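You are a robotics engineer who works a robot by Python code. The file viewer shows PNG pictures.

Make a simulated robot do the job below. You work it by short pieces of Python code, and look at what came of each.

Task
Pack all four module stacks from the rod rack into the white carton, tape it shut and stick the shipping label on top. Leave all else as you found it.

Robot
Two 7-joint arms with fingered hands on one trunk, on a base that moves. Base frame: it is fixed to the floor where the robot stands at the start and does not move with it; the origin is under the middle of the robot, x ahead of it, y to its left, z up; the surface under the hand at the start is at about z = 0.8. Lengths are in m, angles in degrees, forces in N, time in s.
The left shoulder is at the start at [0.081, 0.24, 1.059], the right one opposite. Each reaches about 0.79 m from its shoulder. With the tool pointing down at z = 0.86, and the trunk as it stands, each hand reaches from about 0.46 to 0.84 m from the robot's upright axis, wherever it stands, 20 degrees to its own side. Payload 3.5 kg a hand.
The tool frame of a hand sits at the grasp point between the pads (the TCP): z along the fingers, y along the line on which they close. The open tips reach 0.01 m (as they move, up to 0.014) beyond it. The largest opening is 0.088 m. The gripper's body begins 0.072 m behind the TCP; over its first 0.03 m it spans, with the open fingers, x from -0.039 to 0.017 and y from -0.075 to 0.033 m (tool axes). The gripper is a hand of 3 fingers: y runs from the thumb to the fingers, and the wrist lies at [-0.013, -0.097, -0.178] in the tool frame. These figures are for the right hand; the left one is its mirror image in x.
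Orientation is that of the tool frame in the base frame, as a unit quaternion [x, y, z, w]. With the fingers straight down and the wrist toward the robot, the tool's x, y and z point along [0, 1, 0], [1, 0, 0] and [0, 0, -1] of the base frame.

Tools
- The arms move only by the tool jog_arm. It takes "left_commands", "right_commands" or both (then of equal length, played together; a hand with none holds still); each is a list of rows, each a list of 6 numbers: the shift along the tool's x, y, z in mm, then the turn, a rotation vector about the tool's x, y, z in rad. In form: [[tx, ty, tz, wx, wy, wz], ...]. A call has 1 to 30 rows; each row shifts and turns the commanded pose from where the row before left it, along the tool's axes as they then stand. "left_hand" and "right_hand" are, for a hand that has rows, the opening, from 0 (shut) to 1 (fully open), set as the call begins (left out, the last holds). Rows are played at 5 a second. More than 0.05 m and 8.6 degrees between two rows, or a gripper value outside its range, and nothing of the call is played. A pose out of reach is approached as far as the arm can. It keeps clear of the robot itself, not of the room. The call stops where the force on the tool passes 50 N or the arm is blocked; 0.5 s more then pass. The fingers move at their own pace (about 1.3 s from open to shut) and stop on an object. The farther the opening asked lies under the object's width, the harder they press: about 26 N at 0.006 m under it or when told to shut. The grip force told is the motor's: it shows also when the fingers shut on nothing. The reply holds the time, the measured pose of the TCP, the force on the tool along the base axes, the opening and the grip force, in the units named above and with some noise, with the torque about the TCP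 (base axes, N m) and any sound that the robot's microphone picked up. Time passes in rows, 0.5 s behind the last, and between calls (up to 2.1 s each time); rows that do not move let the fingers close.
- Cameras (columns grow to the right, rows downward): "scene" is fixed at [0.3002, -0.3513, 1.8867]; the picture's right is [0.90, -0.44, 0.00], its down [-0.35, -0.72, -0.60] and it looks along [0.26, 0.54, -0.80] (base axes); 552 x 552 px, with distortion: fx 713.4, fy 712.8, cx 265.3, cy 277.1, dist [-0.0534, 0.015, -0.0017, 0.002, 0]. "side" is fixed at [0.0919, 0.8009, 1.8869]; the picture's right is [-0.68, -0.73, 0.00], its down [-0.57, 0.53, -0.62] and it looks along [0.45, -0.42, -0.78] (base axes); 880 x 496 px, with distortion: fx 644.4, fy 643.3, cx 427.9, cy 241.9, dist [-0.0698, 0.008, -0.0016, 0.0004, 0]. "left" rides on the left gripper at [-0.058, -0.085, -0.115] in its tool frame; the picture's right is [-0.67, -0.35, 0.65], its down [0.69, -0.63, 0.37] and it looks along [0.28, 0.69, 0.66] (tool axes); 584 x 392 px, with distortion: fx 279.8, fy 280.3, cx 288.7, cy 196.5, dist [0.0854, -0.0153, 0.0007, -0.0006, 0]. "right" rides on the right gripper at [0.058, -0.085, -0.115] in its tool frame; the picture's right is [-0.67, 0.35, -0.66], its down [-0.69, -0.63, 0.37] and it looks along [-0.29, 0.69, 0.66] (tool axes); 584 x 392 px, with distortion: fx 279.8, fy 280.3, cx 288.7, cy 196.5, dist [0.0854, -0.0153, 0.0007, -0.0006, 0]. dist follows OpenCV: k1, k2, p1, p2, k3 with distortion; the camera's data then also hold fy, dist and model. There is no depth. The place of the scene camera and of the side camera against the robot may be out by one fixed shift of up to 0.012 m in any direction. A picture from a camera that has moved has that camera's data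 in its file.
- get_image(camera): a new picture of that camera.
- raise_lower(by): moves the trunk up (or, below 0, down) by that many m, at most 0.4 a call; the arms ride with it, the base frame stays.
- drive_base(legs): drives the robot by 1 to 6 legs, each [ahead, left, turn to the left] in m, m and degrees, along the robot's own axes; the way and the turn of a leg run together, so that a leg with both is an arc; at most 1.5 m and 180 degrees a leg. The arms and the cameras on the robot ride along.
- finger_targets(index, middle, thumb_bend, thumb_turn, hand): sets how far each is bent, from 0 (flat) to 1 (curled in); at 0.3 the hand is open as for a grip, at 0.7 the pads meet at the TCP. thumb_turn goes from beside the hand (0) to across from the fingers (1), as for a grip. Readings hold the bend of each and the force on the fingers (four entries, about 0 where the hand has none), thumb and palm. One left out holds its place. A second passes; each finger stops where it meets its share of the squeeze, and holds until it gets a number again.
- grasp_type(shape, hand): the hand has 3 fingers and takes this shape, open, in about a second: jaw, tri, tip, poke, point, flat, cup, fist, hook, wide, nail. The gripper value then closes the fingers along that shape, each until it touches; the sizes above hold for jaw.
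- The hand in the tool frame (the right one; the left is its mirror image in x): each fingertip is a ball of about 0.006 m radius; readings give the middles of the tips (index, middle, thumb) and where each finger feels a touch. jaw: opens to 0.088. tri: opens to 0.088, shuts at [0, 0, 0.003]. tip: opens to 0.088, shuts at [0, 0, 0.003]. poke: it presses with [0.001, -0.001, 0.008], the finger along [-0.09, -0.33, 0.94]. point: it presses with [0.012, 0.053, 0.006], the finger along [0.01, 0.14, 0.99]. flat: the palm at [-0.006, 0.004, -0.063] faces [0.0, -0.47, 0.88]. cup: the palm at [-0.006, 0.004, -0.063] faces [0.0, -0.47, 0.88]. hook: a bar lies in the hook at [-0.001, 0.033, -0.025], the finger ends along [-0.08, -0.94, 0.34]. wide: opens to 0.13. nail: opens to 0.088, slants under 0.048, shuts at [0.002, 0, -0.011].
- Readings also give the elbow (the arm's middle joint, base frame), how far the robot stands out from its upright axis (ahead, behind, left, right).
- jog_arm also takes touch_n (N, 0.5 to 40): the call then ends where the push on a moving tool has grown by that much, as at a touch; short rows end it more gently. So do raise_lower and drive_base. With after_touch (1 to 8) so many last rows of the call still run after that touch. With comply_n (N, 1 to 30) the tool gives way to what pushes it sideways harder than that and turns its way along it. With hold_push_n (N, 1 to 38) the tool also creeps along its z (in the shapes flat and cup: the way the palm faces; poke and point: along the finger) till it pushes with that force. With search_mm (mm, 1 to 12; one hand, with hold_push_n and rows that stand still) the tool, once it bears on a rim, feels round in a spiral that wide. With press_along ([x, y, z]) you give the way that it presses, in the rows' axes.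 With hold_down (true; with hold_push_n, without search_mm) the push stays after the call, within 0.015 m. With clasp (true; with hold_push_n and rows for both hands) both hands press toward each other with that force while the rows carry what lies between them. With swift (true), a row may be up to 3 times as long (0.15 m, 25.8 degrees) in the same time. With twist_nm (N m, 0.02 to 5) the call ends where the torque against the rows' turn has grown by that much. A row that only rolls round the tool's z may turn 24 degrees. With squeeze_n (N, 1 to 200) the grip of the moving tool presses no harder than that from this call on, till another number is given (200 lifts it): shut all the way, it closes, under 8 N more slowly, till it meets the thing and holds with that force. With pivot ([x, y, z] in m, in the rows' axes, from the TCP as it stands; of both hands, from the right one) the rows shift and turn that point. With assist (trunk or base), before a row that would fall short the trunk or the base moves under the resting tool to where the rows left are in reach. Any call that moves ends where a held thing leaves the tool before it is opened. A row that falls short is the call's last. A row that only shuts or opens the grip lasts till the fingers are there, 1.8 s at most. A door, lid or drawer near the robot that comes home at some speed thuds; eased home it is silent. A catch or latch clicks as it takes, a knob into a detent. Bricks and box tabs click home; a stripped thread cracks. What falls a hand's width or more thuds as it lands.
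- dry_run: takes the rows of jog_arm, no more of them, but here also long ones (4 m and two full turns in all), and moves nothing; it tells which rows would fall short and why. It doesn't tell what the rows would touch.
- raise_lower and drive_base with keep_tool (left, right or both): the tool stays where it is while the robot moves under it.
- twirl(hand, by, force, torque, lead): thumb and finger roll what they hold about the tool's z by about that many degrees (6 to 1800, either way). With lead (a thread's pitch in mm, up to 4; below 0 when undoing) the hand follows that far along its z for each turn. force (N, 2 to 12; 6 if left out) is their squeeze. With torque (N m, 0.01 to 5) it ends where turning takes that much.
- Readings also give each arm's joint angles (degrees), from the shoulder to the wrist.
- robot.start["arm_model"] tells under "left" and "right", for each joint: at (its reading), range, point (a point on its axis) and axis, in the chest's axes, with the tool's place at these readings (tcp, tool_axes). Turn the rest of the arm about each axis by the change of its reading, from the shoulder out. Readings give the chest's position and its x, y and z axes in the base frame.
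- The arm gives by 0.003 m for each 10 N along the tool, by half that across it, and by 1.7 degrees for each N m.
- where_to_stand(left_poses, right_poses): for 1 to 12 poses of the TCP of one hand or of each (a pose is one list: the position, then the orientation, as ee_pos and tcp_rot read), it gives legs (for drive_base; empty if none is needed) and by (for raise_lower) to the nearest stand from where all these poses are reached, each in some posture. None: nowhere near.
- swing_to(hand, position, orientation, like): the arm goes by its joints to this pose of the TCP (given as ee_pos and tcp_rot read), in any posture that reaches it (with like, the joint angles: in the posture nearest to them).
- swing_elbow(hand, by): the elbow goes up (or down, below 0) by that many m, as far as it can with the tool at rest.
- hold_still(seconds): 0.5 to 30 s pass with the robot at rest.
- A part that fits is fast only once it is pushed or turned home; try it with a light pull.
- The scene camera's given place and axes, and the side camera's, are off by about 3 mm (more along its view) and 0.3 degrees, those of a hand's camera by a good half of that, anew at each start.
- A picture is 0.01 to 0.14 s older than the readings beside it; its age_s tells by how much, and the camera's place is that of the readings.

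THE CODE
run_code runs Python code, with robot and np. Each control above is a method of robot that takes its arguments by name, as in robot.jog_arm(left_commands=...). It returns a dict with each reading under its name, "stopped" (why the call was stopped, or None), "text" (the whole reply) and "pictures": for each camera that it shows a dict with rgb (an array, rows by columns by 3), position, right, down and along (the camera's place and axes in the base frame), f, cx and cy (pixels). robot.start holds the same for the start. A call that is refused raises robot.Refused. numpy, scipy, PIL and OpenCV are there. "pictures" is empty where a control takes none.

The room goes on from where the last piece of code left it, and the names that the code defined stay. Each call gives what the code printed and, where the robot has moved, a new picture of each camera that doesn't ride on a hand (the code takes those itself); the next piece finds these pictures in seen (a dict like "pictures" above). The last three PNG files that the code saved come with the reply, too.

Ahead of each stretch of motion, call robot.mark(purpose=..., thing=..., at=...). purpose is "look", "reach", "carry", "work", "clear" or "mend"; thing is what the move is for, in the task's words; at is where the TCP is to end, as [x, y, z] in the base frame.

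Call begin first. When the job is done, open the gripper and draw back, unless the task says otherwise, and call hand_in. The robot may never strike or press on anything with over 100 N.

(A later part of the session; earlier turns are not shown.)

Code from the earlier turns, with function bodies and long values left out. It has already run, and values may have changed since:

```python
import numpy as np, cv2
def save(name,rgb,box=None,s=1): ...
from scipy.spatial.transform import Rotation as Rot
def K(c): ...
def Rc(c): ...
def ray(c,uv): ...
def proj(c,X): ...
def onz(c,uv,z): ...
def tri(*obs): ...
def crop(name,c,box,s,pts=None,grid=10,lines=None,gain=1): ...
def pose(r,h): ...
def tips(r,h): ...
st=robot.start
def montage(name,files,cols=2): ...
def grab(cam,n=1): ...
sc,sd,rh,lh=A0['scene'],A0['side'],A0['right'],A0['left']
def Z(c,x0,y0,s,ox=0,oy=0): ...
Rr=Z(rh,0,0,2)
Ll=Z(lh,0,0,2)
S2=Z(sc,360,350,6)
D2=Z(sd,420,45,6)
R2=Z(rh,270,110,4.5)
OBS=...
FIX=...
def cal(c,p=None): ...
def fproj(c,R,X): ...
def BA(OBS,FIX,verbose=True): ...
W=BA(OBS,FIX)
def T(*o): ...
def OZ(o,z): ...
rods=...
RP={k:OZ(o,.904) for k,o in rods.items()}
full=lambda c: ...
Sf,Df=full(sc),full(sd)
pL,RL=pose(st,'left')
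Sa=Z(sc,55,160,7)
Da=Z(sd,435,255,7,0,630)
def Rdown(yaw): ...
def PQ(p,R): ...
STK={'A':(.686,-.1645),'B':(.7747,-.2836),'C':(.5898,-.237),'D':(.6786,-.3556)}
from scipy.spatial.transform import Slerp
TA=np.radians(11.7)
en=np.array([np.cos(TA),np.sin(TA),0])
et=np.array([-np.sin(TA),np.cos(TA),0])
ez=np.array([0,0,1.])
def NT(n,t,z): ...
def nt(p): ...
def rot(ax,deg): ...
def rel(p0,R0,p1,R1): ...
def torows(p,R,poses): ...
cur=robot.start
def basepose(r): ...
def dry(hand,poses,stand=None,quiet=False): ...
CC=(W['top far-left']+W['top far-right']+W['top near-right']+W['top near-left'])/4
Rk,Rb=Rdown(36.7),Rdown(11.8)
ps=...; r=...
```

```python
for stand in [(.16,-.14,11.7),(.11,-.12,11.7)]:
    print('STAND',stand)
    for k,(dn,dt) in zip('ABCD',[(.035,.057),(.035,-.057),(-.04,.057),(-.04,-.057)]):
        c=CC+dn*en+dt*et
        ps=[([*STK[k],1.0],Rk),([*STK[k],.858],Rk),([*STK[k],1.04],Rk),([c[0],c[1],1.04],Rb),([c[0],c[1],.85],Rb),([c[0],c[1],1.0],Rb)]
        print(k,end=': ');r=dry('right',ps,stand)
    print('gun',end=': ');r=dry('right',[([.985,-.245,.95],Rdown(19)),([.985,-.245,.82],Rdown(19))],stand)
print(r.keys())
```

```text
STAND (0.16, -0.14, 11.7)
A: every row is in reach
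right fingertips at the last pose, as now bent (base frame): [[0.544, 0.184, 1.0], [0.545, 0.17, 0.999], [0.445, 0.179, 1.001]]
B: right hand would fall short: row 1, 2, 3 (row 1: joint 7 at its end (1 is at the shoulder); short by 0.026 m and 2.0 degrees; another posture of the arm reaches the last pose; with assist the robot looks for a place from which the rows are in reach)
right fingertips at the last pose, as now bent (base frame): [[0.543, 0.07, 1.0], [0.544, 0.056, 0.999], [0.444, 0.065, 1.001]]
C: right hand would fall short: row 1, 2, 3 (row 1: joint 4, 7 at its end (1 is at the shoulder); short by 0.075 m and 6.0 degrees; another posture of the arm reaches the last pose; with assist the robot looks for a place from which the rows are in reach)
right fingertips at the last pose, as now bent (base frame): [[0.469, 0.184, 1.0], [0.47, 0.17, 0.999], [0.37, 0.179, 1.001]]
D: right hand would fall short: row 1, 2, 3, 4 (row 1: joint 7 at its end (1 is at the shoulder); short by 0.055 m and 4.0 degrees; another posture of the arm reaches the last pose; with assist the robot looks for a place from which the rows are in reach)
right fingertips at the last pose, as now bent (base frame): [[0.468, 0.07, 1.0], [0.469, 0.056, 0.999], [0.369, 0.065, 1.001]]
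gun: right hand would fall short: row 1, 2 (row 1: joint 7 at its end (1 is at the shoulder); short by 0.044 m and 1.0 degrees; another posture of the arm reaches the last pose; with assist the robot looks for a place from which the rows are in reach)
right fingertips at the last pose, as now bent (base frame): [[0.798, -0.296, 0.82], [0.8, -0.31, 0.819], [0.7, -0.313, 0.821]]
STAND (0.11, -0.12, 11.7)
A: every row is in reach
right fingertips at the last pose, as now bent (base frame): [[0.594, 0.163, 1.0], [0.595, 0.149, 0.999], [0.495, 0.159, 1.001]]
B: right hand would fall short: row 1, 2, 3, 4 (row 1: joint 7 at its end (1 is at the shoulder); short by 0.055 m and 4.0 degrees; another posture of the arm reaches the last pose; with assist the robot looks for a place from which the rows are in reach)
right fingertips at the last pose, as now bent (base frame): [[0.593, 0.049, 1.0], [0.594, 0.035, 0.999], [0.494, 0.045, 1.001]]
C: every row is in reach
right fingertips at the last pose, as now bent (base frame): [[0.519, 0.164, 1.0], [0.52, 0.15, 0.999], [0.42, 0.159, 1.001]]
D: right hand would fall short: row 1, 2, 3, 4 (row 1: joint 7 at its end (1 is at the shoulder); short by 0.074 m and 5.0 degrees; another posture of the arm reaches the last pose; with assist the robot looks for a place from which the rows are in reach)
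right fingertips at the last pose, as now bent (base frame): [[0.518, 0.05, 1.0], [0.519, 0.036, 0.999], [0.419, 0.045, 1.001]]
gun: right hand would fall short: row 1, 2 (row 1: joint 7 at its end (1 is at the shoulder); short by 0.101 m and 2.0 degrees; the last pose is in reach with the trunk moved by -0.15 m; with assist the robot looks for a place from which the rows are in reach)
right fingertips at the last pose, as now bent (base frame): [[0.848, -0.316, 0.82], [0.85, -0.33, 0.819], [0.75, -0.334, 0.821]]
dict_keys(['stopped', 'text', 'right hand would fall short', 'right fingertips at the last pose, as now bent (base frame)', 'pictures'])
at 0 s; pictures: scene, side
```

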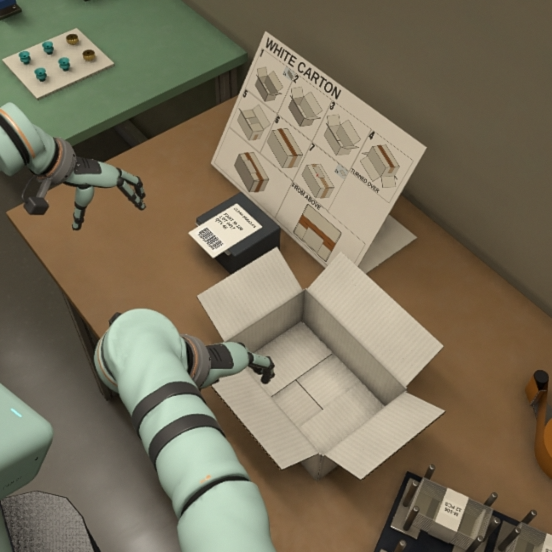

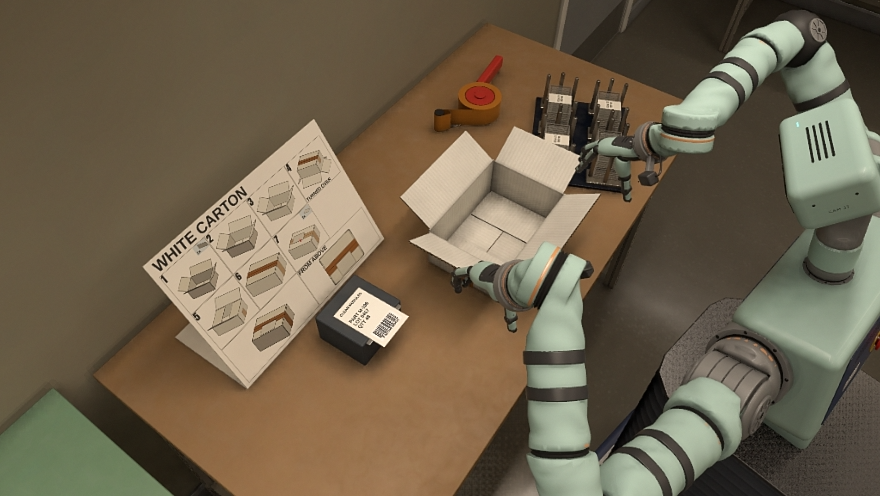

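```python
AM=robot.start['arm_model']
def rod(a,th):
    Kx=np.array([[0,-a[2],a[1]],[a[2],0,-a[0]],[-a[1],a[0],0]]); return np.eye(3)+np.sin(th)*Kx+(1-np.cos(th))*Kx@Kx
def orth(M): u,s,vt=np.linalg.svd(M); return u@vt
MOD={h:dict(at=np.array(m['at']),rng=np.array(m['range']),pt=np.array(m['point']),ax=np.array(m['axis'])/np.linalg.norm(m['axis'],axis=1)[:,None],tcp=np.array(m['tcp']),R=orth(np.array(m['tool_axes']).T)) for h,m in AM.items()}
def chest(r): return np.array(r['chest position'],float),orth(np.array(r['chest axes']).T)
def fk(h,q,ch):
    m=MOD[h];p,R=ch[0].copy(),ch[1].copy();pts=[];axs=[]
    for i in range(7):
        pts.append(p+R@m['pt'][i]);axs.append(R@m['ax'][i])
        Q=rod(m['ax'][i],np.radians(q[i]-m['at'][i])); p=p+R@(m['pt'][i]-Q@m['pt'][i]); R=R@Q
    return p+R@m['tcp'],R@m['R'],np.array(pts),np.array(axs)
def ik(h,p,R,q0,ch,it=60,center=0.0,marg=2):
    m=MOD[h];q=np.array(q0,float);lo,hi=m['rng'][:,0]+marg,m['rng'][:,1]-marg;mid=(lo+hi)/2;half=(hi-lo)/2
    for k in range(it):
        x,Q,pts,axs=fk(h,q,ch)
        e=np.concatenate([p-x,.25*Rot.from_matrix(R@Q.T).as_rotvec()])
        if np.linalg.norm(e)<2e-4 and (center==0 or k>12): break
        J=np.vstack([np.cross(axs,x-pts).T,.25*axs.T]);free=np.ones(7)
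        for _ in range(2):
            Jf=J*free;Ji=Jf.T@np.linalg.inv(Jf@Jf.T+1e-4*np.eye(6));dq=Ji@e
            if center and k<10: dq+=free*((np.eye(7)-Ji@Jf)@(-center*((q-mid)/half)**7))
            dq=np.degrees(dq);s=np.abs(dq).max()
            if s>20:dq*=20/s
            bad=((q+dq<lo)&(q<=lo+1e-6))|((q+dq>hi)&(q>=hi-1e-6))
            if not bad.any():break
            free[bad]=0
        q=np.clip(q+dq,lo,hi)
    return q,float(np.linalg.norm(e))
def margin(h,q): r=MOD[h]['rng']; return float(np.minimum(q-r[:,0],r[:,1]-q).min())
def chest_at(stand,dz=0,r=None):
    r=r or cur;b,B=basepose(r);c,C=chest(r);Sx=rot(ez,stand[2]);return NT(stand[0],stand[1],dz)+Sx@B.T@(c-b),Sx@B.T@C
rs=np.random.default_rng(0)
def sols(h,p,R,ch,n=40):
    out=[];r=MOD[h]['rng']
    for i in range(n):
        q,e=ik(h,np.array(p,float),R,rs.uniform(r[:,0],r[:,1]),ch,center=.2)
        if e<1e-3 and all(np.abs(q-o).max()>25 for o in out): out.append(q)
    return out
def follow(h,q,poses,ch,center=.1,show=True):
    p,R=fk(h,q,ch)[:2];worst=0;mm=999;log=[]
    for P1,R1 in poses:
        P1=np.array(P1,float);rv=Rot.from_matrix(R.T@R1).as_rotvec();n=int(max(np.linalg.norm(P1-p)/.04,np.linalg.norm(rv)/.12))+1
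        for s in np.linspace(0,1,n+1)[1:]:
            q,e=ik(h,p+(P1-p)*s,R@Rot.from_rotvec(rv*s).as_matrix(),q,ch,center=center);worst=max(worst,e);mm=min(mm,margin(h,q))
        p,R=P1,R1;log.append(q.copy())
        if show:print('  ',np.round(q).astype(int),'err %.3f'%e,'elbow',np.round(nt(fk(h,q,ch)[2][3]),2))
    return worst,mm,log
print(fk('right',cur['right_joint angles'],chest(cur))[:2])
m=MOD['right'];print('angles between axes',[round(np.degrees(np.arccos(m['ax'][i]@m['ax'][i+1])),1) for i in range(6)], 'flange in tool',m['R'].T@m['ax'][6])
ch=chest_at((.16,-.14,11.7))
for nm,p,R in [('C',[*STK['C'],.86],Rk),('B',[*STK['B'],.86],Rk),('box',CC+[0,0,-.05],Rb),('gun',[.985,-.245,.82],Rdown(19))]:
    print(nm)
    for q in sols('right',p,R,ch): print('  ',np.round(q).astype(int),round(margin('right',q)),np.round(nt(fk('right',q,ch)[2][3]),2))
```

```text
(array([0.4403, 0.0502, 1.0775]), array([[-0.0004,  1.    ,  0.0011],
       [ 1.    ,  0.0004,  0.0003],
       [ 0.0003,  0.0011, -1.    ]]))
angles between axes [np.float64(90.0), np.float64(90.0), np.float64(90.0), np.float64(90.0), np.float64(60.0), np.float64(60.0)] flange in tool [-0.      0.6018  0.7987]
C
B
   [ 70 -13  63 113  95 157  44] 7 [ 0.49 -0.27  0.89]
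   [ 130   85 -139  112 -103   22 -154] 8 [ 0.41 -0.61  1.2 ]
   [ 41  22  21 112 161 139 110] 3 [ 0.42 -0.47  0.83]
   [ 117   90 -120  113   89  -30   36] 27 [ 0.4  -0.62  1.17]
   [  36   54   -2  111 -151  100  156] 13 [ 0.39 -0.6   0.91]
   [ 37  61  -7 111  90 -92  37] 33 [ 0.39 -0.62  0.93]
   [  42   20   22  112   87 -141   36] 23 [ 0.43 -0.46  0.82]
   [ -62  131   59  104  -96   29 -167] 4 [ 0.39 -0.61  1.17]
   [-41 140  31 105 112 -15  18] 7 [ 0.41 -0.58  1.21]
   [  69   90  -62  113 -115   50 -170] 2 [ 0.39 -0.65  1.1 ]
   [-64 131  62 104  99 -30  29] 2 [ 0.39 -0.61  1.16]
   [  71  -13   65  113   49 -156   -3] 8 [ 0.49 -0.27  0.9 ]
   [ 108   91 -110  113 -108   34 -161] 11 [ 0.4  -0.63  1.16]
box
   [  72   -1  -50   96  130  149 -170] 2 [ 0.51 -0.28  0.91]
   [ 59 -14 -38  95 106 149 170] 2 [ 0.44 -0.24  0.86]
   [ 163   -8 -137   95  -77   29  -71] 7 [ 0.4  -0.15  1.26]
   [  54  -20  -33   95   34 -143   99] 3 [ 0.42 -0.22  0.85]
   [ 162   -8 -137   95  116  -30  125] 8 [ 0.4  -0.15  1.26]
   [  85    8  -63   96  160  136 -143] 4 [ 0.55 -0.3   0.97]
   [ 113   16  -90   97 -151  101 -100] 13 [ 0.56 -0.3   1.11]
   [120  15 -96  97  93 -92 142] 30 [ 0.55 -0.29  1.14]
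   [  71   -2  -49   96   71 -150  132] 14 [ 0.5  -0.28  0.9 ]
gun
   [  75   41  -34   44 -142   68  164] 8 [ 0.53 -0.49  0.99]
   [102   8 115  45  99  63 111] 31 [ 0.57 -0.34  1.04]
   [ 76  15  37  44  21 -84   0] 38 [ 0.55 -0.39  0.95]
   [ 88  50 -78  45 102 -50  22] 43 [ 0.54 -0.5   1.05]
   [ 108   44 -136   45  -35   29  163] 9 [ 0.56 -0.46  1.11]
   [ 74  19  27  44 162  83 136] 2 [ 0.54 -0.41  0.95]
   [107  12 133  45 -65 -55 -40] 14 [ 0.57 -0.34  1.07]
   [ 72  34 -14  44  61 -75  18] 42 [ 0.53 -0.47  0.97]
   [ 109   44 -138   44  162  -29   -3] 2 [ 0.56 -0.46  1.11]
   [ 77  43 -40  44  78 -66  22] 42 [ 0.53 -0.49  1.  ]
   [ 83   9  63  45   0 -81 -12] 32 [ 0.55 -0.36  0.97]
   [ 82   9  60  45 135  81 123] 29 [ 0.55 -0.36  0.97]
   [  99   49 -107   45  124  -39   16] 40 [ 0.55 -0.49  1.08]
at 0 s; pictures: none, as the robot has not moved
```

```python
def gunpose(t,z,phi,roller=np.array([.193,.033,0]),n=.6235):
    a=np.radians(phi);x=-(np.cos(a)*ez+np.sin(a)*et);R=np.column_stack([x,np.cross(en,x),en]);return NT(n,t,z)-R@roller,R
for stand in [(.11,-.15,11.7),(.08,-.15,11.7)]:
    ch=chest_at(stand);print(stand)
    for q0 in ([110,50,-90,110,90,-70,60],[130,50,-100,110,-110,70,-140]):
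        q,e=ik('right',np.array([*STK['A'],1.]),Rk,q0,ch,center=.1);ps=[]
        for k,(dn,dt) in zip('ABCD',[(.035,.057),(.035,-.057),(-.04,.057),(-.04,-.057)]):
            c=CC+dn*en+dt*et
            ps+=[([*STK[k],1.0],Rk),([*STK[k],.858],Rk),([*STK[k],1.04],Rk),([c[0],c[1],1.04],Rb),([c[0],c[1],.85],Rb),([c[0],c[1],1.0],Rb)]
        w,mm,log=follow('right',q,ps,ch,show=False);print(w,mm);print(np.round(log[1::3]).astype(int))
for stand in [(.11,-.15,11.7),(.0,-.05,11.7)]:
  ch=chest_at(stand);print(stand)
  for t,z,phi in [(-.145,.86,-20),(0,.92,20),(.12,.86,70)]:
    print(t,z,phi,nt(gunpose(t,z,phi)[0]))
    for q in sols('right',*gunpose(t,z,phi),ch,25):
        if margin('right',q)>12:print('  ',np.round(q).astype(int),round(margin('right',q)),np.round(nt(fk('right',q,ch)[2][3]),2))
```

```text
(0.11, -0.15, 11.7)
0.004078347737770119 2.0
[[  94   73  -85  121   74  -59   75]
 [ 112    1  -88   60   88  -88  116]
 [  71   80  -60  101   94  -55   32]
 [ 107   24  -88   90   84  -92  124]
 [  28   35    0  142   93 -134   68]
 [ 117    3  -91   78   93  -95  134]
 [  77  105  -79  123   92  -37   29]
 [ 115   24  -95  105   89  -95  142]]
0.08895303359442552 2.0
[[ 110   72 -105  121 -135   49 -127]
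 [ 124   -1 -106   60 -119   73 -106]
 [ 115   81 -118  101  -96   29 -167]
 [ 124   21 -109   90 -129   71  -94]
 [ 144   79 -145  142 -159   36  -95]
 [ 129    1 -104   78 -124   79  -92]
 [ 122  104 -128  122 -107   31 -167]
 [ 128   21 -108  105 -134   78  -82]]
(0.08, -0.15, 11.7)
7.480078520939052e-10 5.050451154737118
[[ 94  70 -85 114  77 -57  69]
 [111  -2 -86  49  87 -85 107]
 [ 71  74 -56  93  96 -60  28]
 [104  23 -84  82  82 -91 117]
 [ 73  88 -66 138  72 -63  74]
 [114   3 -90  71  91 -93 127]
 [ 73 100 -72 116  95 -40  26]
 [112  24 -92  99  87 -94 135]]
0.17807651541537897 2.0
[[ 111   69 -106  113 -129   45 -131]
 [ 121   -3 -106   49 -117   72 -114]
 [ 114   76 -119   95  -90   28 -170]
 [ 122   20 -109   82 -126   68 -100]
 [ 104   90 -102  139 -143   52 -128]
 [ 127    1 -105   71 -122   77  -97]
 [ 122   98 -128  115 -100   28 -170]
 [ 126   22 -108   99 -132   75  -87]]
(0.11, -0.15, 11.7)
-0.145 0.86 -20 [ 0.6235 -0.242   1.0301]
0 0.92 20 [0.6235 0.035  1.1126]
   [ 82  -8 -35 103 147 102  80] 15 [ 0.46 -0.25  0.95]
   [105  16 -58 104  47 -95  -5] 39 [ 0.52 -0.32  1.08]
0.12 0.86 70 [0.6235 0.2901 0.957 ]
(0.0, -0.05, 11.7)
-0.145 0.86 -20 [ 0.6235 -0.242   1.0301]
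   [ 35  38  -2 117  61 -30 -69] 27 [ 0.24 -0.45  0.85]
   [ 74  83 -70 119 -48 -37  80] 25 [ 0.26 -0.54  1.08]
   [ 48  -9  34 118  76 -83 -95] 14 [ 0.27 -0.22  0.82]
   [ 108   83 -112  119  105   54 -111] 25 [ 0.28 -0.52  1.15]
   [ 43  65 -25 117 -14 -16  18] 27 [ 0.24 -0.53  0.96]
   [ 53  76 -42 118 -41 -24  58] 26 [ 0.25 -0.55  1.02]
0 0.92 20 [0.6235 0.035  1.1126]
   [ 73  -9 -10 100  32 -90 -72] 14 [ 0.34 -0.17  0.92]
   [100  36 -59 102  46 -68 -21] 42 [ 0.41 -0.33  1.09]
   [ 143   38 -114  102   32  -43   28] 27 [ 0.34 -0.29  1.28]
0.12 0.86 70 [0.6235 0.2901 0.957 ]
at 0 s; pictures: none, as the robot has not moved
```

```python
stand=(.07,-.15,11.7);ch=chest_at(stand)
q0=np.array(cur['right_joint angles'])
for k in 'AC':
  for seed in ([110,60,-90,115,80,-60,70],):
    q1,e=ik('right',np.array([*STK[k],1.04]),Rk,seed,ch,center=.1);print(k,q1,e)
    for s in np.linspace(0,1,11):
        p,R,pts,_=fk('right',q0+(q1-q0)*s,ch);print('  ',nt(p),nt(p+R@[.058,-.085,-.115]),nt(pts[5]),np.round(R[:,2],2))
q=q1;ps=[]
for k,(dn,dt) in zip('CADB',[(-.035,.057),(-.035,-.057),(.025,.057),(.025,-.057)]):
    c=CC+dn*en+dt*et
    ps+=[([*STK[k],1.0],Rk),([*STK[k],.865],Rk),([*STK[k],1.03],Rk),([c[0],c[1],1.03],Rb),([c[0],c[1],.855],Rb),([c[0],c[1],1.0],Rb)]
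w,mm,log=follow('right',q,ps,ch,show=True);print(w,mm)
```

```text
A [121.0584  74.1961 -87.2091 105.5111 111.9754 -69.7859  56.0579] 6.297172332039658e-12
   [ 0.513  -0.0949  1.0775] [ 0.4276 -0.0373  1.1924] [ 0.4159 -0.108   1.2551] [ 0.  0. -1.]
   [ 0.4756 -0.0665  1.0679] [ 0.4419 -0.0421  1.2165] [ 0.4359 -0.1281  1.2571] [-0.36  0.26 -0.9 ]
   [ 0.4472 -0.0336  1.0912] [ 0.4716 -0.057   1.2418] [ 0.455  -0.1495  1.2576] [-0.59  0.55 -0.59]
   [ 0.4465 -0.0076  1.1406] [ 0.5132 -0.0855  1.2559] [ 0.4731 -0.1719  1.2567] [-0.57  0.81 -0.16]
   [ 0.4817 -0.001   1.1969] [ 0.555  -0.1261  1.25  ] [ 0.4898 -0.1955  1.2544] [-0.26  0.94  0.21]
   [ 0.5459 -0.0217  1.2365] [ 0.5827 -0.1711  1.2248] [ 0.5051 -0.2199  1.2508] [0.22 0.9  0.36]
   [ 0.6188 -0.0687  1.2426] [ 0.5889 -0.2111  1.1912] [ 0.5189 -0.2453  1.246 ] [0.67 0.71 0.22]
   [ 0.6763 -0.1327  1.2117] [ 0.5768 -0.24    1.1628] [ 0.531  -0.2713  1.2402] [ 0.89  0.44 -0.14]
   [ 0.7004 -0.1998  1.1548] [ 0.5576 -0.258   1.1486] [ 0.5412 -0.298   1.2335] [ 0.8   0.19 -0.57]
   [ 0.6854 -0.2578  1.0912] [ 0.5426 -0.2704  1.1483] [ 0.5496 -0.3251  1.226 ] [ 0.46  0.04 -0.89]
   [ 0.6384 -0.3002  1.04  ] [ 0.5368 -0.2836  1.155 ] [ 0.5559 -0.3525  1.2178] [ 0.  0. -1.]
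C [123.8075  95.4835 -85.5929 129.8934 115.0644 -72.6552  60.8691] 4.625296648831618e-12
   [ 0.513  -0.0949  1.0775] [ 0.4276 -0.0373  1.1924] [ 0.4159 -0.108   1.2551] [ 0.  0. -1.]
   [ 0.4704 -0.0761  1.0698] [ 0.4364 -0.0524  1.2185] [ 0.4306 -0.1386  1.2587] [-0.36  0.26 -0.89]
   [ 0.435  -0.0529  1.0944] [ 0.4593 -0.0772  1.2449] [ 0.4429 -0.1698  1.2601] [-0.59  0.56 -0.58]
   [ 0.4253 -0.0363  1.1446] [ 0.4927 -0.1148  1.2591] [ 0.4526 -0.2013  1.2595] [-0.57  0.81 -0.15]
   [ 0.4502 -0.038   1.2009] [ 0.5246 -0.163   1.2525] [ 0.4598 -0.2327  1.2572] [-0.26  0.94  0.22]
   [ 0.5027 -0.065   1.2401] [ 0.5409 -0.2139  1.2265] [ 0.4643 -0.2638  1.2532] [0.22 0.9  0.36]
   [ 0.5632 -0.1162  1.2453] [ 0.5345 -0.2582  1.1923] [ 0.466  -0.2942  1.248 ] [0.66 0.72 0.22]
   [ 0.6078 -0.1822  1.2136] [ 0.5091 -0.2901  1.1641] [ 0.4651 -0.3238  1.2415] [ 0.88  0.45 -0.15]
   [ 0.6186 -0.2502  1.1561] [ 0.4764 -0.3099  1.1502] [ 0.4615 -0.352   1.2342] [ 0.79  0.21 -0.58]
   [ 0.5903 -0.3087  1.0919] [ 0.4479 -0.3229  1.1496] [ 0.4555 -0.3789  1.2262] [ 0.45  0.05 -0.89]
   [ 0.5295 -0.3517  1.04  ] [ 0.4279 -0.335   1.155 ] [ 0.447  -0.404   1.2178] [-0.  0. -1.]
   [117  96 -85 133 106 -68  63] err 0.000 elbow [ 0.29 -0.64  1.19]
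   [ 94  90 -89 137  70 -55  75] err 0.000 elbow [ 0.32 -0.64  1.13]
   [114  95 -77 131 113 -74  62] err 0.000 elbow [ 0.29 -0.64  1.19]
   [ 132    9  -81   63  112 -102  115] err 0.000 elbow [ 0.43 -0.25  1.2 ]
   [115   3 -89  68  91 -91 124] err 0.000 elbow [ 0.45 -0.24  1.1 ]
   [ 127    8  -79   66  106 -103  119] err 0.000 elbow [ 0.44 -0.25  1.17]
   [ 98  71 -63 108 103 -81  62] err 0.000 elbow [ 0.39 -0.59  1.13]
   [ 82  67 -67 111  81 -68  64] err 0.000 elbow [ 0.4  -0.59  1.06]
   [101  71 -62 106 108 -84  61] err 0.000 elbow [ 0.39 -0.58  1.14]
   [ 128   31  -81   92  110 -103  122] err 0.000 elbow [ 0.45 -0.37  1.21]
   [111  25 -90  97  87 -94 131] err 0.000 elbow [ 0.48 -0.36  1.11]
   [ 125   31  -83   94  107 -101  124] err 0.000 elbow [ 0.46 -0.37  1.2 ]
   [ 90 103 -66 111 121 -65  25] err 0.000 elbow [ 0.25 -0.66  1.16]
   [ 75  99 -73 114  98 -42  25] err 0.000 elbow [ 0.27 -0.67  1.13]
   [ 92 102 -62 109 125 -71  27] err 0.000 elbow [ 0.25 -0.66  1.16]
   [ 128    2  -75   42  103 -100  100] err 0.000 elbow [ 0.42 -0.22  1.17]
   [110  -2 -84  50  86 -86 107] err 0.000 elbow [ 0.44 -0.23  1.07]
   [ 123    2  -73   46   98 -100  102] err 0.000 elbow [ 0.43 -0.23  1.15]
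   [ 87  76 -52  87 112 -80  31] err 0.000 elbow [ 0.37 -0.61  1.11]
   [ 71  72 -53  90  97 -62  27] err 0.000 elbow [ 0.36 -0.62  1.05]
   [ 89  75 -50  85 115 -86  32] err 0.000 elbow [ 0.38 -0.61  1.11]
   [ 121   27  -75   78  104 -104  110] err 0.000 elbow [ 0.46 -0.35  1.18]
   [104  23 -84  83  82 -92 116] err 0.000 elbow [ 0.48 -0.36  1.08]
   [ 118   27  -76   80  101 -102  112] err 0.000 elbow [ 0.47 -0.36  1.16]
4.6460136106722774e-10 6.874479477390906
at 0 s; pictures: none, as the robot has not moved
```

```python
def show(r,hands=('right',)):
    global cur
    if 'right_ee_pos' in r: cur=r
    print('t',r.get('time'),'stopped:',r.get('stopped'), '| base',r.get('robot x, y, heading'))
    for h in hands:
        p,R=pose(r,h)
        print(h,'ntz',nt(p),'z',nt(R[:,2]).round(2),'y',nt(R[:,1]).round(2),'F',nt(np.array(r[h+'_force'])).round(1),'M',nt(np.array(r[h+'_moment'])).round(2),'w',r[h+'_gripper_width'],'g',r[h+'_grasp_force'],'ff',r[h+'_finger forces'],'q',np.round(r[h+'_joint angles']).astype(int))
    known=('time','left_ee','left_tcp','left_force','left_moment','left_gr','left_shape','left_bend','left_finger','left_joint','left_elbow','right_ee','right_tcp','right_force','right_moment','right_gr','right_shape','right_bend','right_finger','right_joint','right_elbow','trunk travel','robot x','stands out','chest')
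    for l in r['text'].split('\n'):
        if not l.startswith(known): print('  >',l)
    return r
def drive_to(n,t,hd,**kw):
    b,B=basepose(cur);turn=hd-cur['robot x, y, heading'][2];d=rot(ez,-turn/2)@B.T@(NT(n,t,0)-b)
    return show(robot.drive_base(legs=[[float(d[0]),float(d[1]),float(turn)]],**kw),('right','left'))
robot.mark(purpose='reach',thing='module stack',at=[*STK['C'],1.01])
drive_to(.07,-.15,11.7)
print(nt(basepose(cur)[0]))
q1,e=ik('right',np.array([*STK['C'],1.01]),Rk,[110,90,-85,130,100,-65,63],chest(cur),center=.1);print(q1,e)
r=show(robot.swing_to(hand='right',position=[*STK['C'],1.01],orientation=PQ([0,0,0],Rk)[3:],like=[float(v) for v in q1]))
h1=grab('right');crop('a.png',h1,(0,0,584,392),2.4,grid=20,gain=1.3)
```

```text
t 1.9 stopped: None | base [0.0974, -0.1251, 11.7]
right ntz [ 0.5184 -0.0914  1.0739] z [-0.  0. -1.] y [ 1.  0. -0.] F [-0.2  0.   0. ] M [ 0.04  0.01 -0.03] w 0.0875 g 0.1 ff [0.0, 0.0, 0.0, 0.1, 0.1, 0.0] q [ 143   40  -86  106 -118  100 -113]
left ntz [0.4783 0.2444 1.0839] z [-0.  0. -1.] y [ 1.  0. -0.] F [ 0.4 -0.6  1. ] M [ 0.    0.02 -0.02] w 0.0876 g 0.0 ff [0.0, 0.0, 0.1, 0.0, 0.0, 0.0] q [  -3   96   58  120  131 -110   70]
[ 0.07   -0.1423  0.    ]
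[115.3686  95.989  -81.232  132.8524 109.1812 -70.262   62.5344] 1.2340901787316137e-11
t 6.5 stopped: None | base [0.0972, -0.125, 11.7]
right ntz [ 0.5288 -0.3528  1.0102] z [ 0.  0. -1.] y [0.91 0.43 0.  ] F [ 0.2 -0.6 -0.4] M [0.06 0.02 0.01] w 0.088 g 0.0 ff [0.1, 0.1, 0.0, 0.1, 0.0, 0.1] q [112  96 -78 133 109 -70  62]
at 7 s; pictures: scene, side, a.png
```

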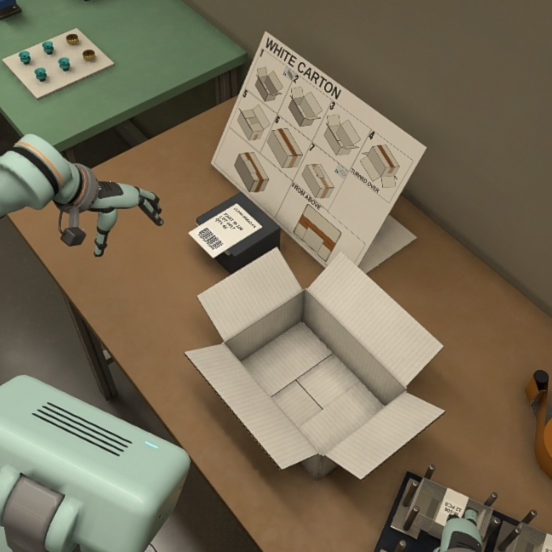

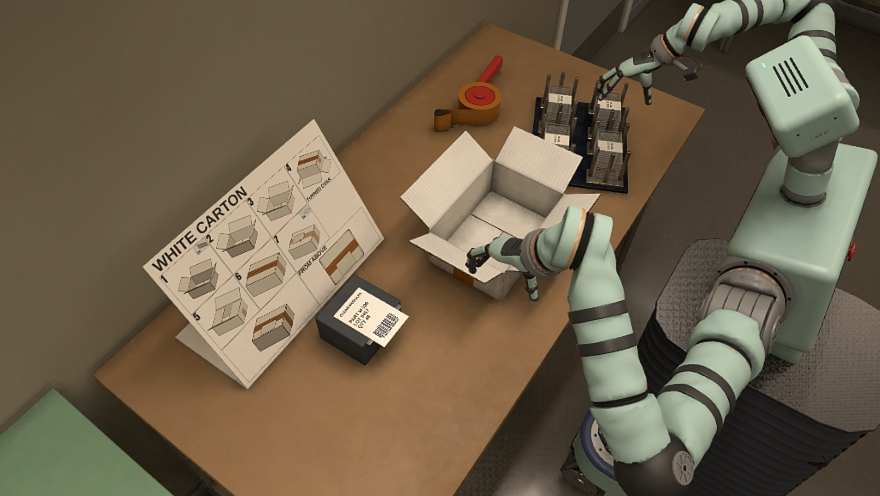

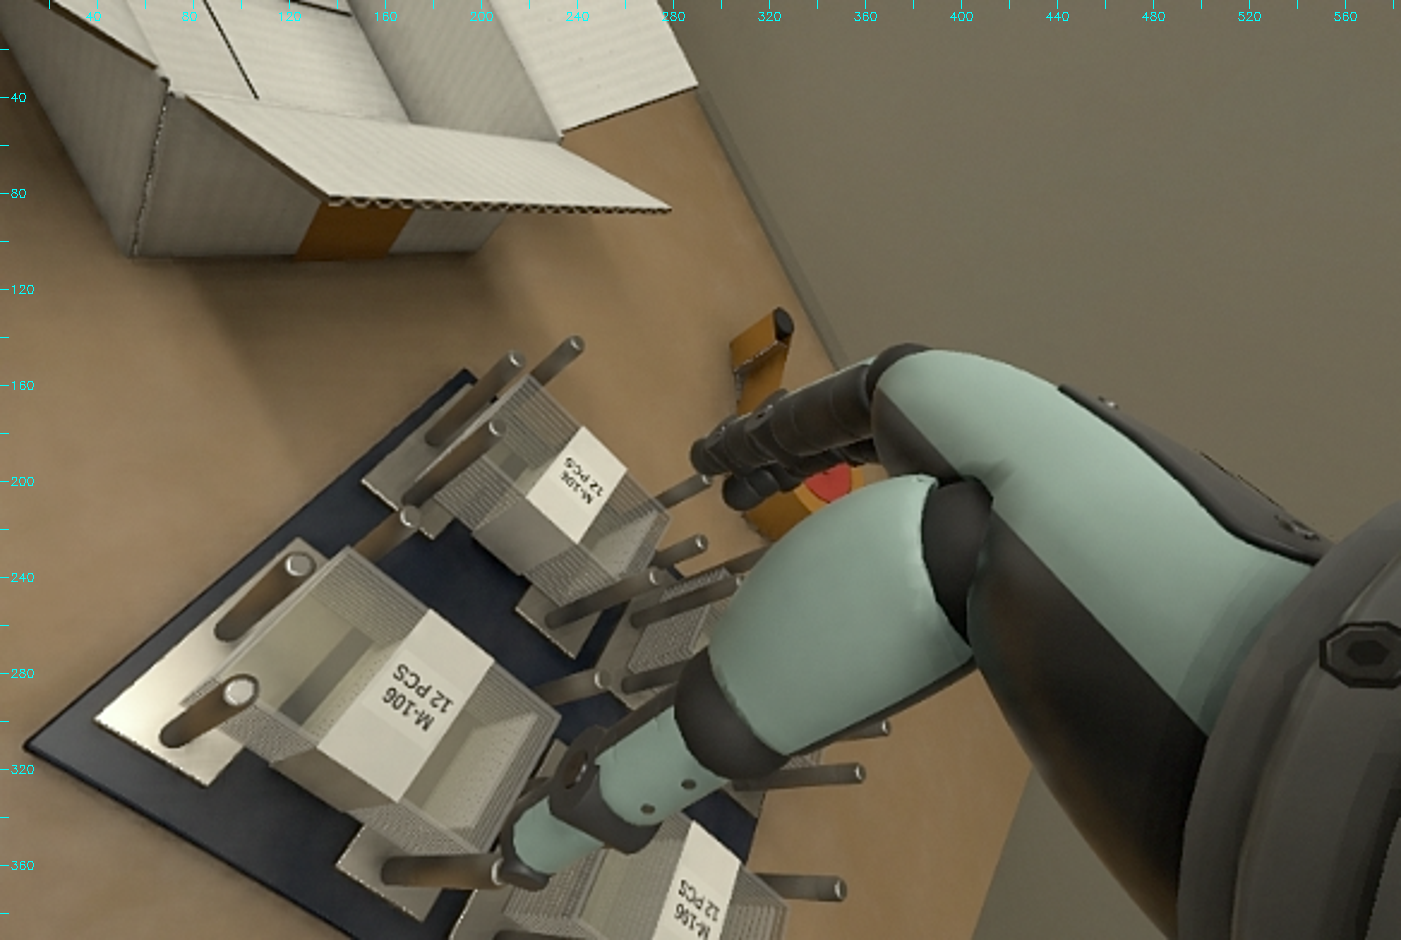

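```python
H1=Z(h1,0,0,2.4)
sd1=grab('side');sc1=grab('scene')
OBS['A_Lfar']=[S2(431,703),H1(574,344)];OBS['A_Lend']=[S2(330,800),H1(515,358)];OBS['A_Lnear']=[S2(337,955),H1(495,427)]
OBS['A_Rend'].append(H1(699,543));OBS['A_Rnear'].append(H1(655,576))
OBS['C_Lfar']=[S2(255,1160),H1(409,516)];OBS['C_Lend']=[R2(338,982),H1(298,564)];OBS['C_Lnear']=[R2(388,1098),H1(239,690)]
OBS['D_Rnear'].append(H1(841,887))
OBS['farflap R'].append(H1(698,86));OBS['rightflap far'].append(H1(671,208));OBS['top far-right'].append(H1(562,135))
OBS['roller top'].append(H1(783,324))
OBS['bandA RF']=[S2(654,884),D2(751,530),H1(627,468)];OBS['bandA RN']=[S2(583,1088),D2(899,543),H1(579,543)];OBS['bandA LN']=[S2(452,1027),H1(526,496)];OBS['bandA LF']=[S2(526,826),H1(583,426)]
OBS['bandC RN']=[R2(414,1047),H1(398,800)];OBS['bandC LN']=[R2(361,1060),H1(317,744)];OBS['bandC RF']=[R2(383,886),H1(494,664)]
OBS['padA']=[S2(183,1058),H1(361,482)];OBS['plate FL']=[S2(285,729),H1(468,369)];OBS['plate NL']=[R2(120,1180),H1(24,746)]
OBS['bandA bot']=[S2(408,1103),H1(470,532)]
W=BA(OBS,FIX)
print('bandC LF',OZ(H1(430,608),.875),'carton bottom corner',OZ(H1(132,258),.801))
crop('a.png',h1,(20,200,260,392),5,gain=1.3)
```

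```text
scene [-3.3715  3.2779  7.7605] [-0.0466 -0.2217  0.1127]
side [-4.2824  2.568   4.5347] [ 0.2245 -0.3649  0.1205]
left [-3.6643 -0.5707 -0.4762] [0.0264 0.2917 0.3763]
right [-1.5533 -0.1343  0.8121] [-0.1324 -0.543   0.1353]
top far-left [0.6724 0.2495 0.9037] [0.4 0.2 0.3 0.1]
top far-right [0.7215 0.0149 0.9065] [0.8 0.6 0.3 0.7]
top near-right [ 0.5551 -0.0198  0.9048] [0.6 0.7 0.2]
top near-left [0.5051 0.2146 0.9027] [0.2 0.2]
bot far-left [0.6727 0.2484 0.8048] [0.3 0.2]
bot far-right [0.7169 0.0158 0.8122] [0.1 0.1]
farflap L [0.7434 0.261  0.954 ] [0.2 0.2 0.1]
farflap R [0.7918 0.0332 0.9536] [0.5 0.2 0.3 0.4]
rightflap far [ 0.7332 -0.0566  0.95  ] [0.3 0.8 0.7]
nearflap R [ 0.482  -0.0315  0.9558] [0.2 0.3]
leftflap far [0.6532 0.3204 0.9493] [0.9 0.6 0.3]
leftflap near [0.494  0.2863 0.9474] [0.3 0.2]
seam L [0.6049 0.1474 0.8083] [0.3 0.1 0.2]
seam R [0.6206 0.0796 0.8071] [0.4 0.7 0.6 0.1]
lab FL [0.6614 0.5021 0.8771] [0.2 0.  0.2]
lab FR [0.6794 0.4264 0.8773] [0.1 0.1 0.1]
lab NR [0.5672 0.3996 0.8763] [0.1 0.1 0.1]
lab NL [0.5496 0.4749 0.8761] [0.3 0.1 0.2]
prn bot NL [0.5787 0.5016 0.8029] [0.2 0.2]
prn top FR [0.7086 0.4133 0.8757] [0.2 0.3 0.5]
card TR [0.9265 0.3152 1.0669] [0.3 0.2 0.3]
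card TL [0.8308 0.7243 1.0669] [0.1 0.1]
card BL [0.6857 0.6906 0.8056] [0.2 0.1]
A_Rfar [ 0.7413 -0.1813  0.9042] [0.1 0.1]
A_Rend [ 0.7226 -0.2119  0.9048] [0.3 0.9 0.5]
A_Rnear [ 0.6866 -0.2217  0.9067] [0.2 0.1 0.1]
C_Rnear [ 0.591  -0.2916  0.9084] [0.1 0.3]
C_Rfar [ 0.6391 -0.2448  0.914 ] [0.2 0.3]
D_Lnear [ 0.624  -0.335   0.9098] [0.1 0.1]
D_Lend [ 0.6402 -0.3013  0.9112] [0.  0.1]
D_Lfar [ 0.6788 -0.2983  0.9069] [0.2 0.3]
D_Rnear [ 0.6394 -0.3208  0.9886] [22.8  3.6  1.5]
roller top [ 0.9524 -0.0474  0.8584] [0.4 0.2 0.2 0.4]
A_Lfar [ 0.6872 -0.1068  0.9028] [0.1 0.1]
A_Lend [ 0.6519 -0.1164  0.9038] [0. 0.]
A_Lnear [ 0.6325 -0.1481  0.9043] [0.4 0.2]
C_Lfar [ 0.5902 -0.1796  0.9052] [0.2 0.1]
C_Lend [ 0.5552 -0.1895  0.9061] [0.2 0.1]
C_Lnear [ 0.5362 -0.22    0.9066] [0.4 0.1]
bandA RF [ 0.7205 -0.1617  0.875 ] [0.3 0.1 0.2]
bandA RN [ 0.6756 -0.1953  0.8774] [0.3 0.2 0.2]
bandA LN [ 0.6583 -0.1688  0.8731] [0. 0.]
bandA LF [ 0.7017 -0.1363  0.874 ] [0.2 0.2]
bandC RN [ 0.5783 -0.2651  0.8762] [0. 0.]
bandC LN [ 0.5595 -0.2397  0.8761] [0. 0.]
bandC RF [ 0.6213 -0.2343  0.8763] [0.1 0. ]
padA [ 0.615  -0.1356  0.8165] [0.4 0.3]
plate FL [ 0.6848 -0.0751  0.8161] [0.9 0.6]
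plate NL [ 0.5044 -0.2093  0.8096] [0.1 0. ]
bandA bot [ 0.6551 -0.1701  0.8249] [0.6 0.5]
0  [0.0168 0.1368]
1  [-0.4097 -0.1398]
2  [-0.0935  0.0254]
3  [-0.3143 -0.0742]
4  [ 0.0933 -1.2191]
5  [-0.3212  1.1182]
6  [0.6844 0.9906]
7  [-0.5546  0.0856]
8  [ 1.0042 -0.2802]
9  [ 0.368  -1.4113]
10  [ 0.0221 -0.2118]
bandC LF [ 0.6034 -0.2074  0.875 ] carton bottom corner [ 0.5562 -0.0208  0.801 ]
at 7 s; pictures: a.png
```

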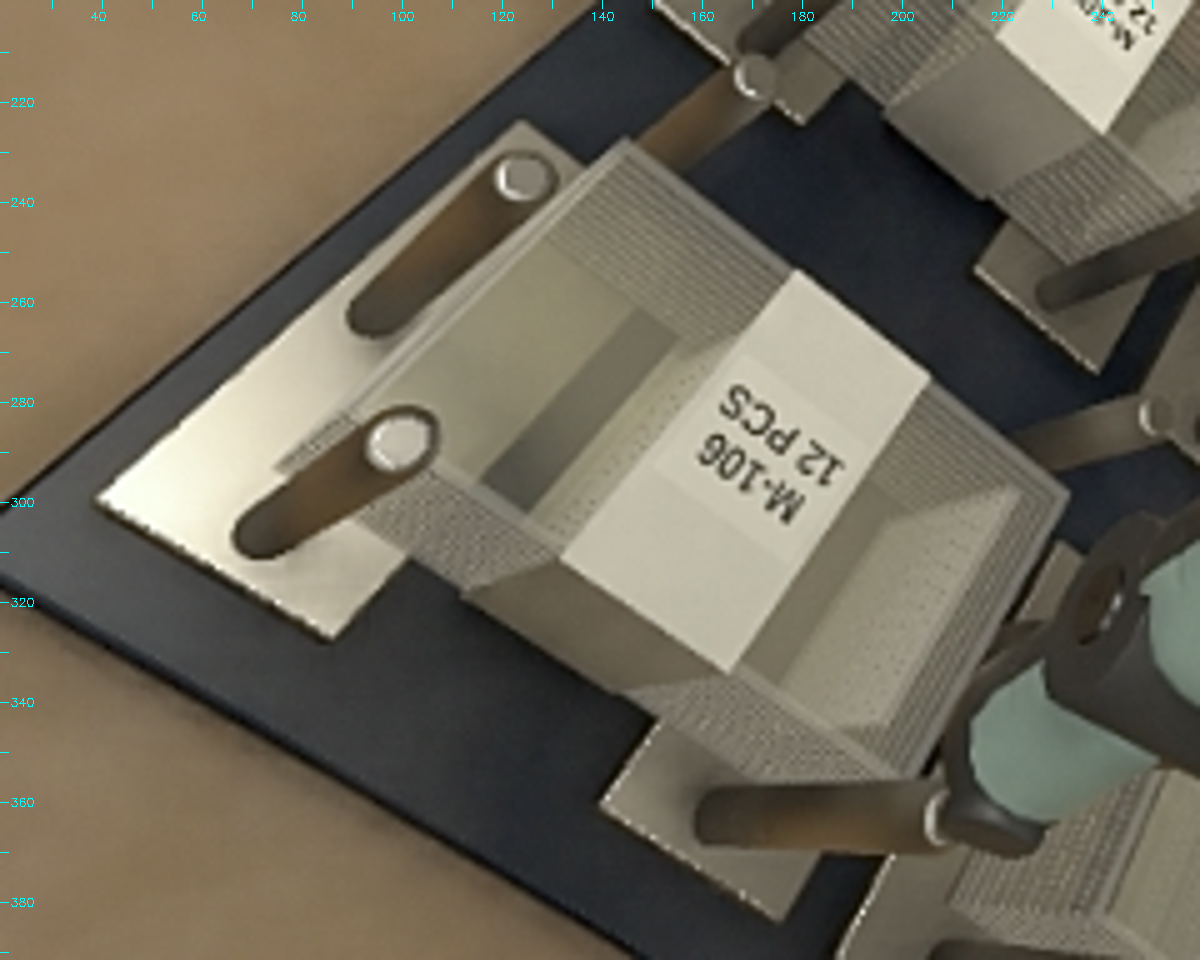

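```python
OBS['D_Rnear']=OBS['D_Rnear'][:2];OBS['D_Rfar']=[D2(1071,218),H1(841,887)]
W=BA(OBS,FIX,False)
for k in W:
    if k.startswith(('band','top','C_','D_','pad')): print(k,W[k],nt(W[k]))
H1b=Z(h1,20,200,5)
bc=[OZ(H1b(*p),.875) for p in [(797,268),(930,378),(727,672),(559,557)]];print(np.mean(bc,0),[np.linalg.norm(bc[i]-bc[i-1]) for i in range(4)])
sc_=[OZ(H1b(*p),.875) for p in [(628,137),(1072,493)]];d=sc_[1]-sc_[0];print(np.linalg.norm(d),np.degrees(np.arctan2(d[1],d[0]))+90)
print([OZ(H1b(465,597),z) for z in (.81,.815,.82,.825)],bc[3])
rods.update({k:OBS[k][-1] for k in ['C_Lfar','C_Lend','C_Lnear']})
RP={k:OZ(o,.9045) for k,o in rods.items()}
for k in 'ABCD': print(k,np.mean([RP[k+'_'+s] for s in ['Lfar','Rfar','Lnear','Rnear']],0),np.mean([RP[k+'_'+s] for s in ['Lend','Rend']],0))
```

```text
scene [-1.5212  4.0719  7.7134] [-0.0946 -0.1152  0.0699]
side [-2.3541  0.5789  4.7179] [ 0.351  -0.2561  0.0843]
left [-3.5866 -0.4761 -0.1418] [0.0887 0.3496 0.2784]
right [-0.1826 -0.2882  1.323 ] [-0.0955 -0.1797  0.0569]
top far-left [0.6723 0.2503 0.9032] [0.7091 0.1088 0.9032]
top far-right [0.7216 0.0157 0.9053] [ 0.7097 -0.131   0.9053]
top near-right [ 0.5551 -0.0193  0.9036] [ 0.5397 -0.1315  0.9036]
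top near-left [0.5051 0.2154 0.9023] [0.5383 0.1085 0.9023]
C_Rnear [ 0.5917 -0.292   0.9054] [ 0.5202 -0.4059  0.9054]
C_Rfar [ 0.6399 -0.2452  0.9109] [ 0.5769 -0.3699  0.9109]
D_Lnear [ 0.625  -0.3358  0.9062] [ 0.5439 -0.4556  0.9062]
D_Lend [ 0.6413 -0.302   0.9077] [ 0.5667 -0.4258  0.9077]
D_Lfar [ 0.68   -0.2991  0.9032] [ 0.6052 -0.4308  0.9032]
D_Rnear [ 0.681  -0.4114  0.9044] [ 0.5834 -0.541   0.9044]
C_Lfar [ 0.5899 -0.1795  0.9056] [ 0.5412 -0.2954  0.9056]
C_Lend [ 0.5556 -0.189   0.9045] [ 0.5057 -0.2978  0.9045]
C_Lnear [ 0.5366 -0.2197  0.9047] [ 0.4809 -0.324   0.9047]
bandA RF [ 0.7209 -0.1611  0.8733] [ 0.6733 -0.304   0.8733]
bandA RN [ 0.676  -0.1948  0.8756] [ 0.6225 -0.3278  0.8756]
bandA LN [ 0.6583 -0.1684  0.8722] [ 0.6104 -0.2983  0.8722]
bandA LF [ 0.7018 -0.1358  0.8728] [ 0.6597 -0.2753  0.8728]
bandC RN [ 0.5791 -0.2652  0.8735] [ 0.5132 -0.3771  0.8735]
bandC LN [ 0.56   -0.2396  0.8737] [ 0.4998 -0.3481  0.8737]
bandC RF [ 0.6221 -0.2341  0.8739] [ 0.5617 -0.3554  0.8739]
padA [ 0.6151 -0.1347  0.8145] [ 0.575  -0.2567  0.8145]
bandA bot [ 0.6554 -0.1694  0.8228] [ 0.6074 -0.2988  0.8228]
D_Rfar [ 0.7344 -0.3702  0.9056] [ 0.6441 -0.5115  0.9056]
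[ 0.5906 -0.2366  0.875 ] [np.float64(0.05494652030655725), np.float64(0.03186537645625515), np.float64(0.05454113634786064), np.float64(0.03141167384784015)]
0.10446627405192392 36.867585698518006
[array([ 0.5629, -0.2412,  0.81  ]), array([ 0.5617, -0.2412,  0.815 ]), array([ 0.5605, -0.2412,  0.82  ]), array([ 0.5593, -0.2412,  0.825 ])] [ 0.5592 -0.2403  0.875 ]
A [ 0.6867 -0.1644  0.9045] [ 0.687  -0.1638  0.9045]
B [ 0.7759 -0.2826  0.9045] [ 0.7757 -0.2826  0.9045]
C [ 0.5906 -0.2359  0.9045] [ 0.5914 -0.2363  0.9045]
D [ 0.68   -0.3543  0.9045] [ 0.6793 -0.3544  0.9045]
at 7 s; pictures: none, as the robot has not moved
```

```python
STK={'A':(.6868,-.1642),'B':(.7758,-.2826),'C':(.5906,-.2364),'D':(.6797,-.3543)};Rk=Rdown(36.8)
def path(p,R,wps,step=.045,astep=7.5,blend=.03,n=None,ease=True):
    """poses along p,R -> wps with rounded corners and eased ends"""
    Ps=[np.array(p,float)]+[np.array(w[0],float) for w in wps];Rs=[R]+[w[1] for w in wps]
    k=step/np.radians(astep)
    L=[max(np.linalg.norm(Ps[i+1]-Ps[i]),k*Rot.from_matrix(Rs[i].T@Rs[i+1]).magnitude(),1e-6) for i in range(len(wps))]
    s=np.concatenate([[0],np.cumsum(L)]);sl=Slerp(s,Rot.from_matrix(np.array(Rs)));Pa=np.array(Ps)
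    tot=s[-1]
    if n is None: n=int(np.ceil(tot/step+(1.0 if ease else 0)))
    w=np.ones(n)
    if ease and n>=3: w[0]=.55;w[-1]=.45
    u=np.cumsum(w)/w.sum()*tot;out=[]
    for x in u:
        b=min(blend,x,tot-x);xs=np.clip(x+np.linspace(-b,b,7),0,tot)
        out.append((np.array([np.interp(xs,s,Pa[:,j]).mean() for j in range(3)]),sl(xs).mean().as_matrix()))
    return out
def play(hand,poses,grip=None,hold=0,start=None,**kw):
    p,R=start or pose(cur,hand);rows=torows(p,R,poses)+[[0.]*6]*hold
    a={hand+'_commands':rows}
    if grip is not None:a[hand+'_hand']=grip
    return show(robot.jog_arm(**a,**kw),(hand,))
def go(hand,wps,grip=None,hold=0,step=.045,astep=7.5,blend=.03,n=None,ease=True,**kw):
    return play(hand,path(*pose(cur,hand),wps,step,astep,blend,n,ease),grip,hold,**kw)
def grip(hand,v,rows=1,**kw): return show(robot.jog_arm(**{hand+'_commands':[[0.]*6]*rows,hand+'_hand':v},**kw),(hand,))
ZG=.8635
robot.mark(purpose='reach',thing='module stack',at=[*STK['C'],ZG])
go('right',[([*STK['C'],.95],Rk),([*STK['C'],ZG],Rk)],grip=.84,step=.035)
print(cur['right_ee_pos'],cur['right_fingertips'])
h2=grab('right');crop('a.png',h2,(0,0,584,392),2.4,grid=20,gain=1.3)
```

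```text
t 8.1 stopped: None | base [0.0972, -0.125, 11.7]
right ntz [ 0.5283 -0.3519  0.863 ] z [-0.  0. -1.] y [ 0.91  0.42 -0.  ] F [ 0.6 -0.  -0.3] M [ 0.05 -0.04  0.02] w 0.0737 g 0.0 ff [0.0, 0.0, 0.1, 0.1, 0.0, 0.0] q [ 89  90 -84 137  71 -56  74]
  > right joints allow a turn about the tool's z of: [60.0, -120.0]
[0.5887, -0.2375, 0.863] [[0.0048, 0.0432, 0.0031], [-0.009, 0.0433, 0.0028], [0.0, -0.0442, 0.0024]]
at 8 s; pictures: scene, side, a.png
```

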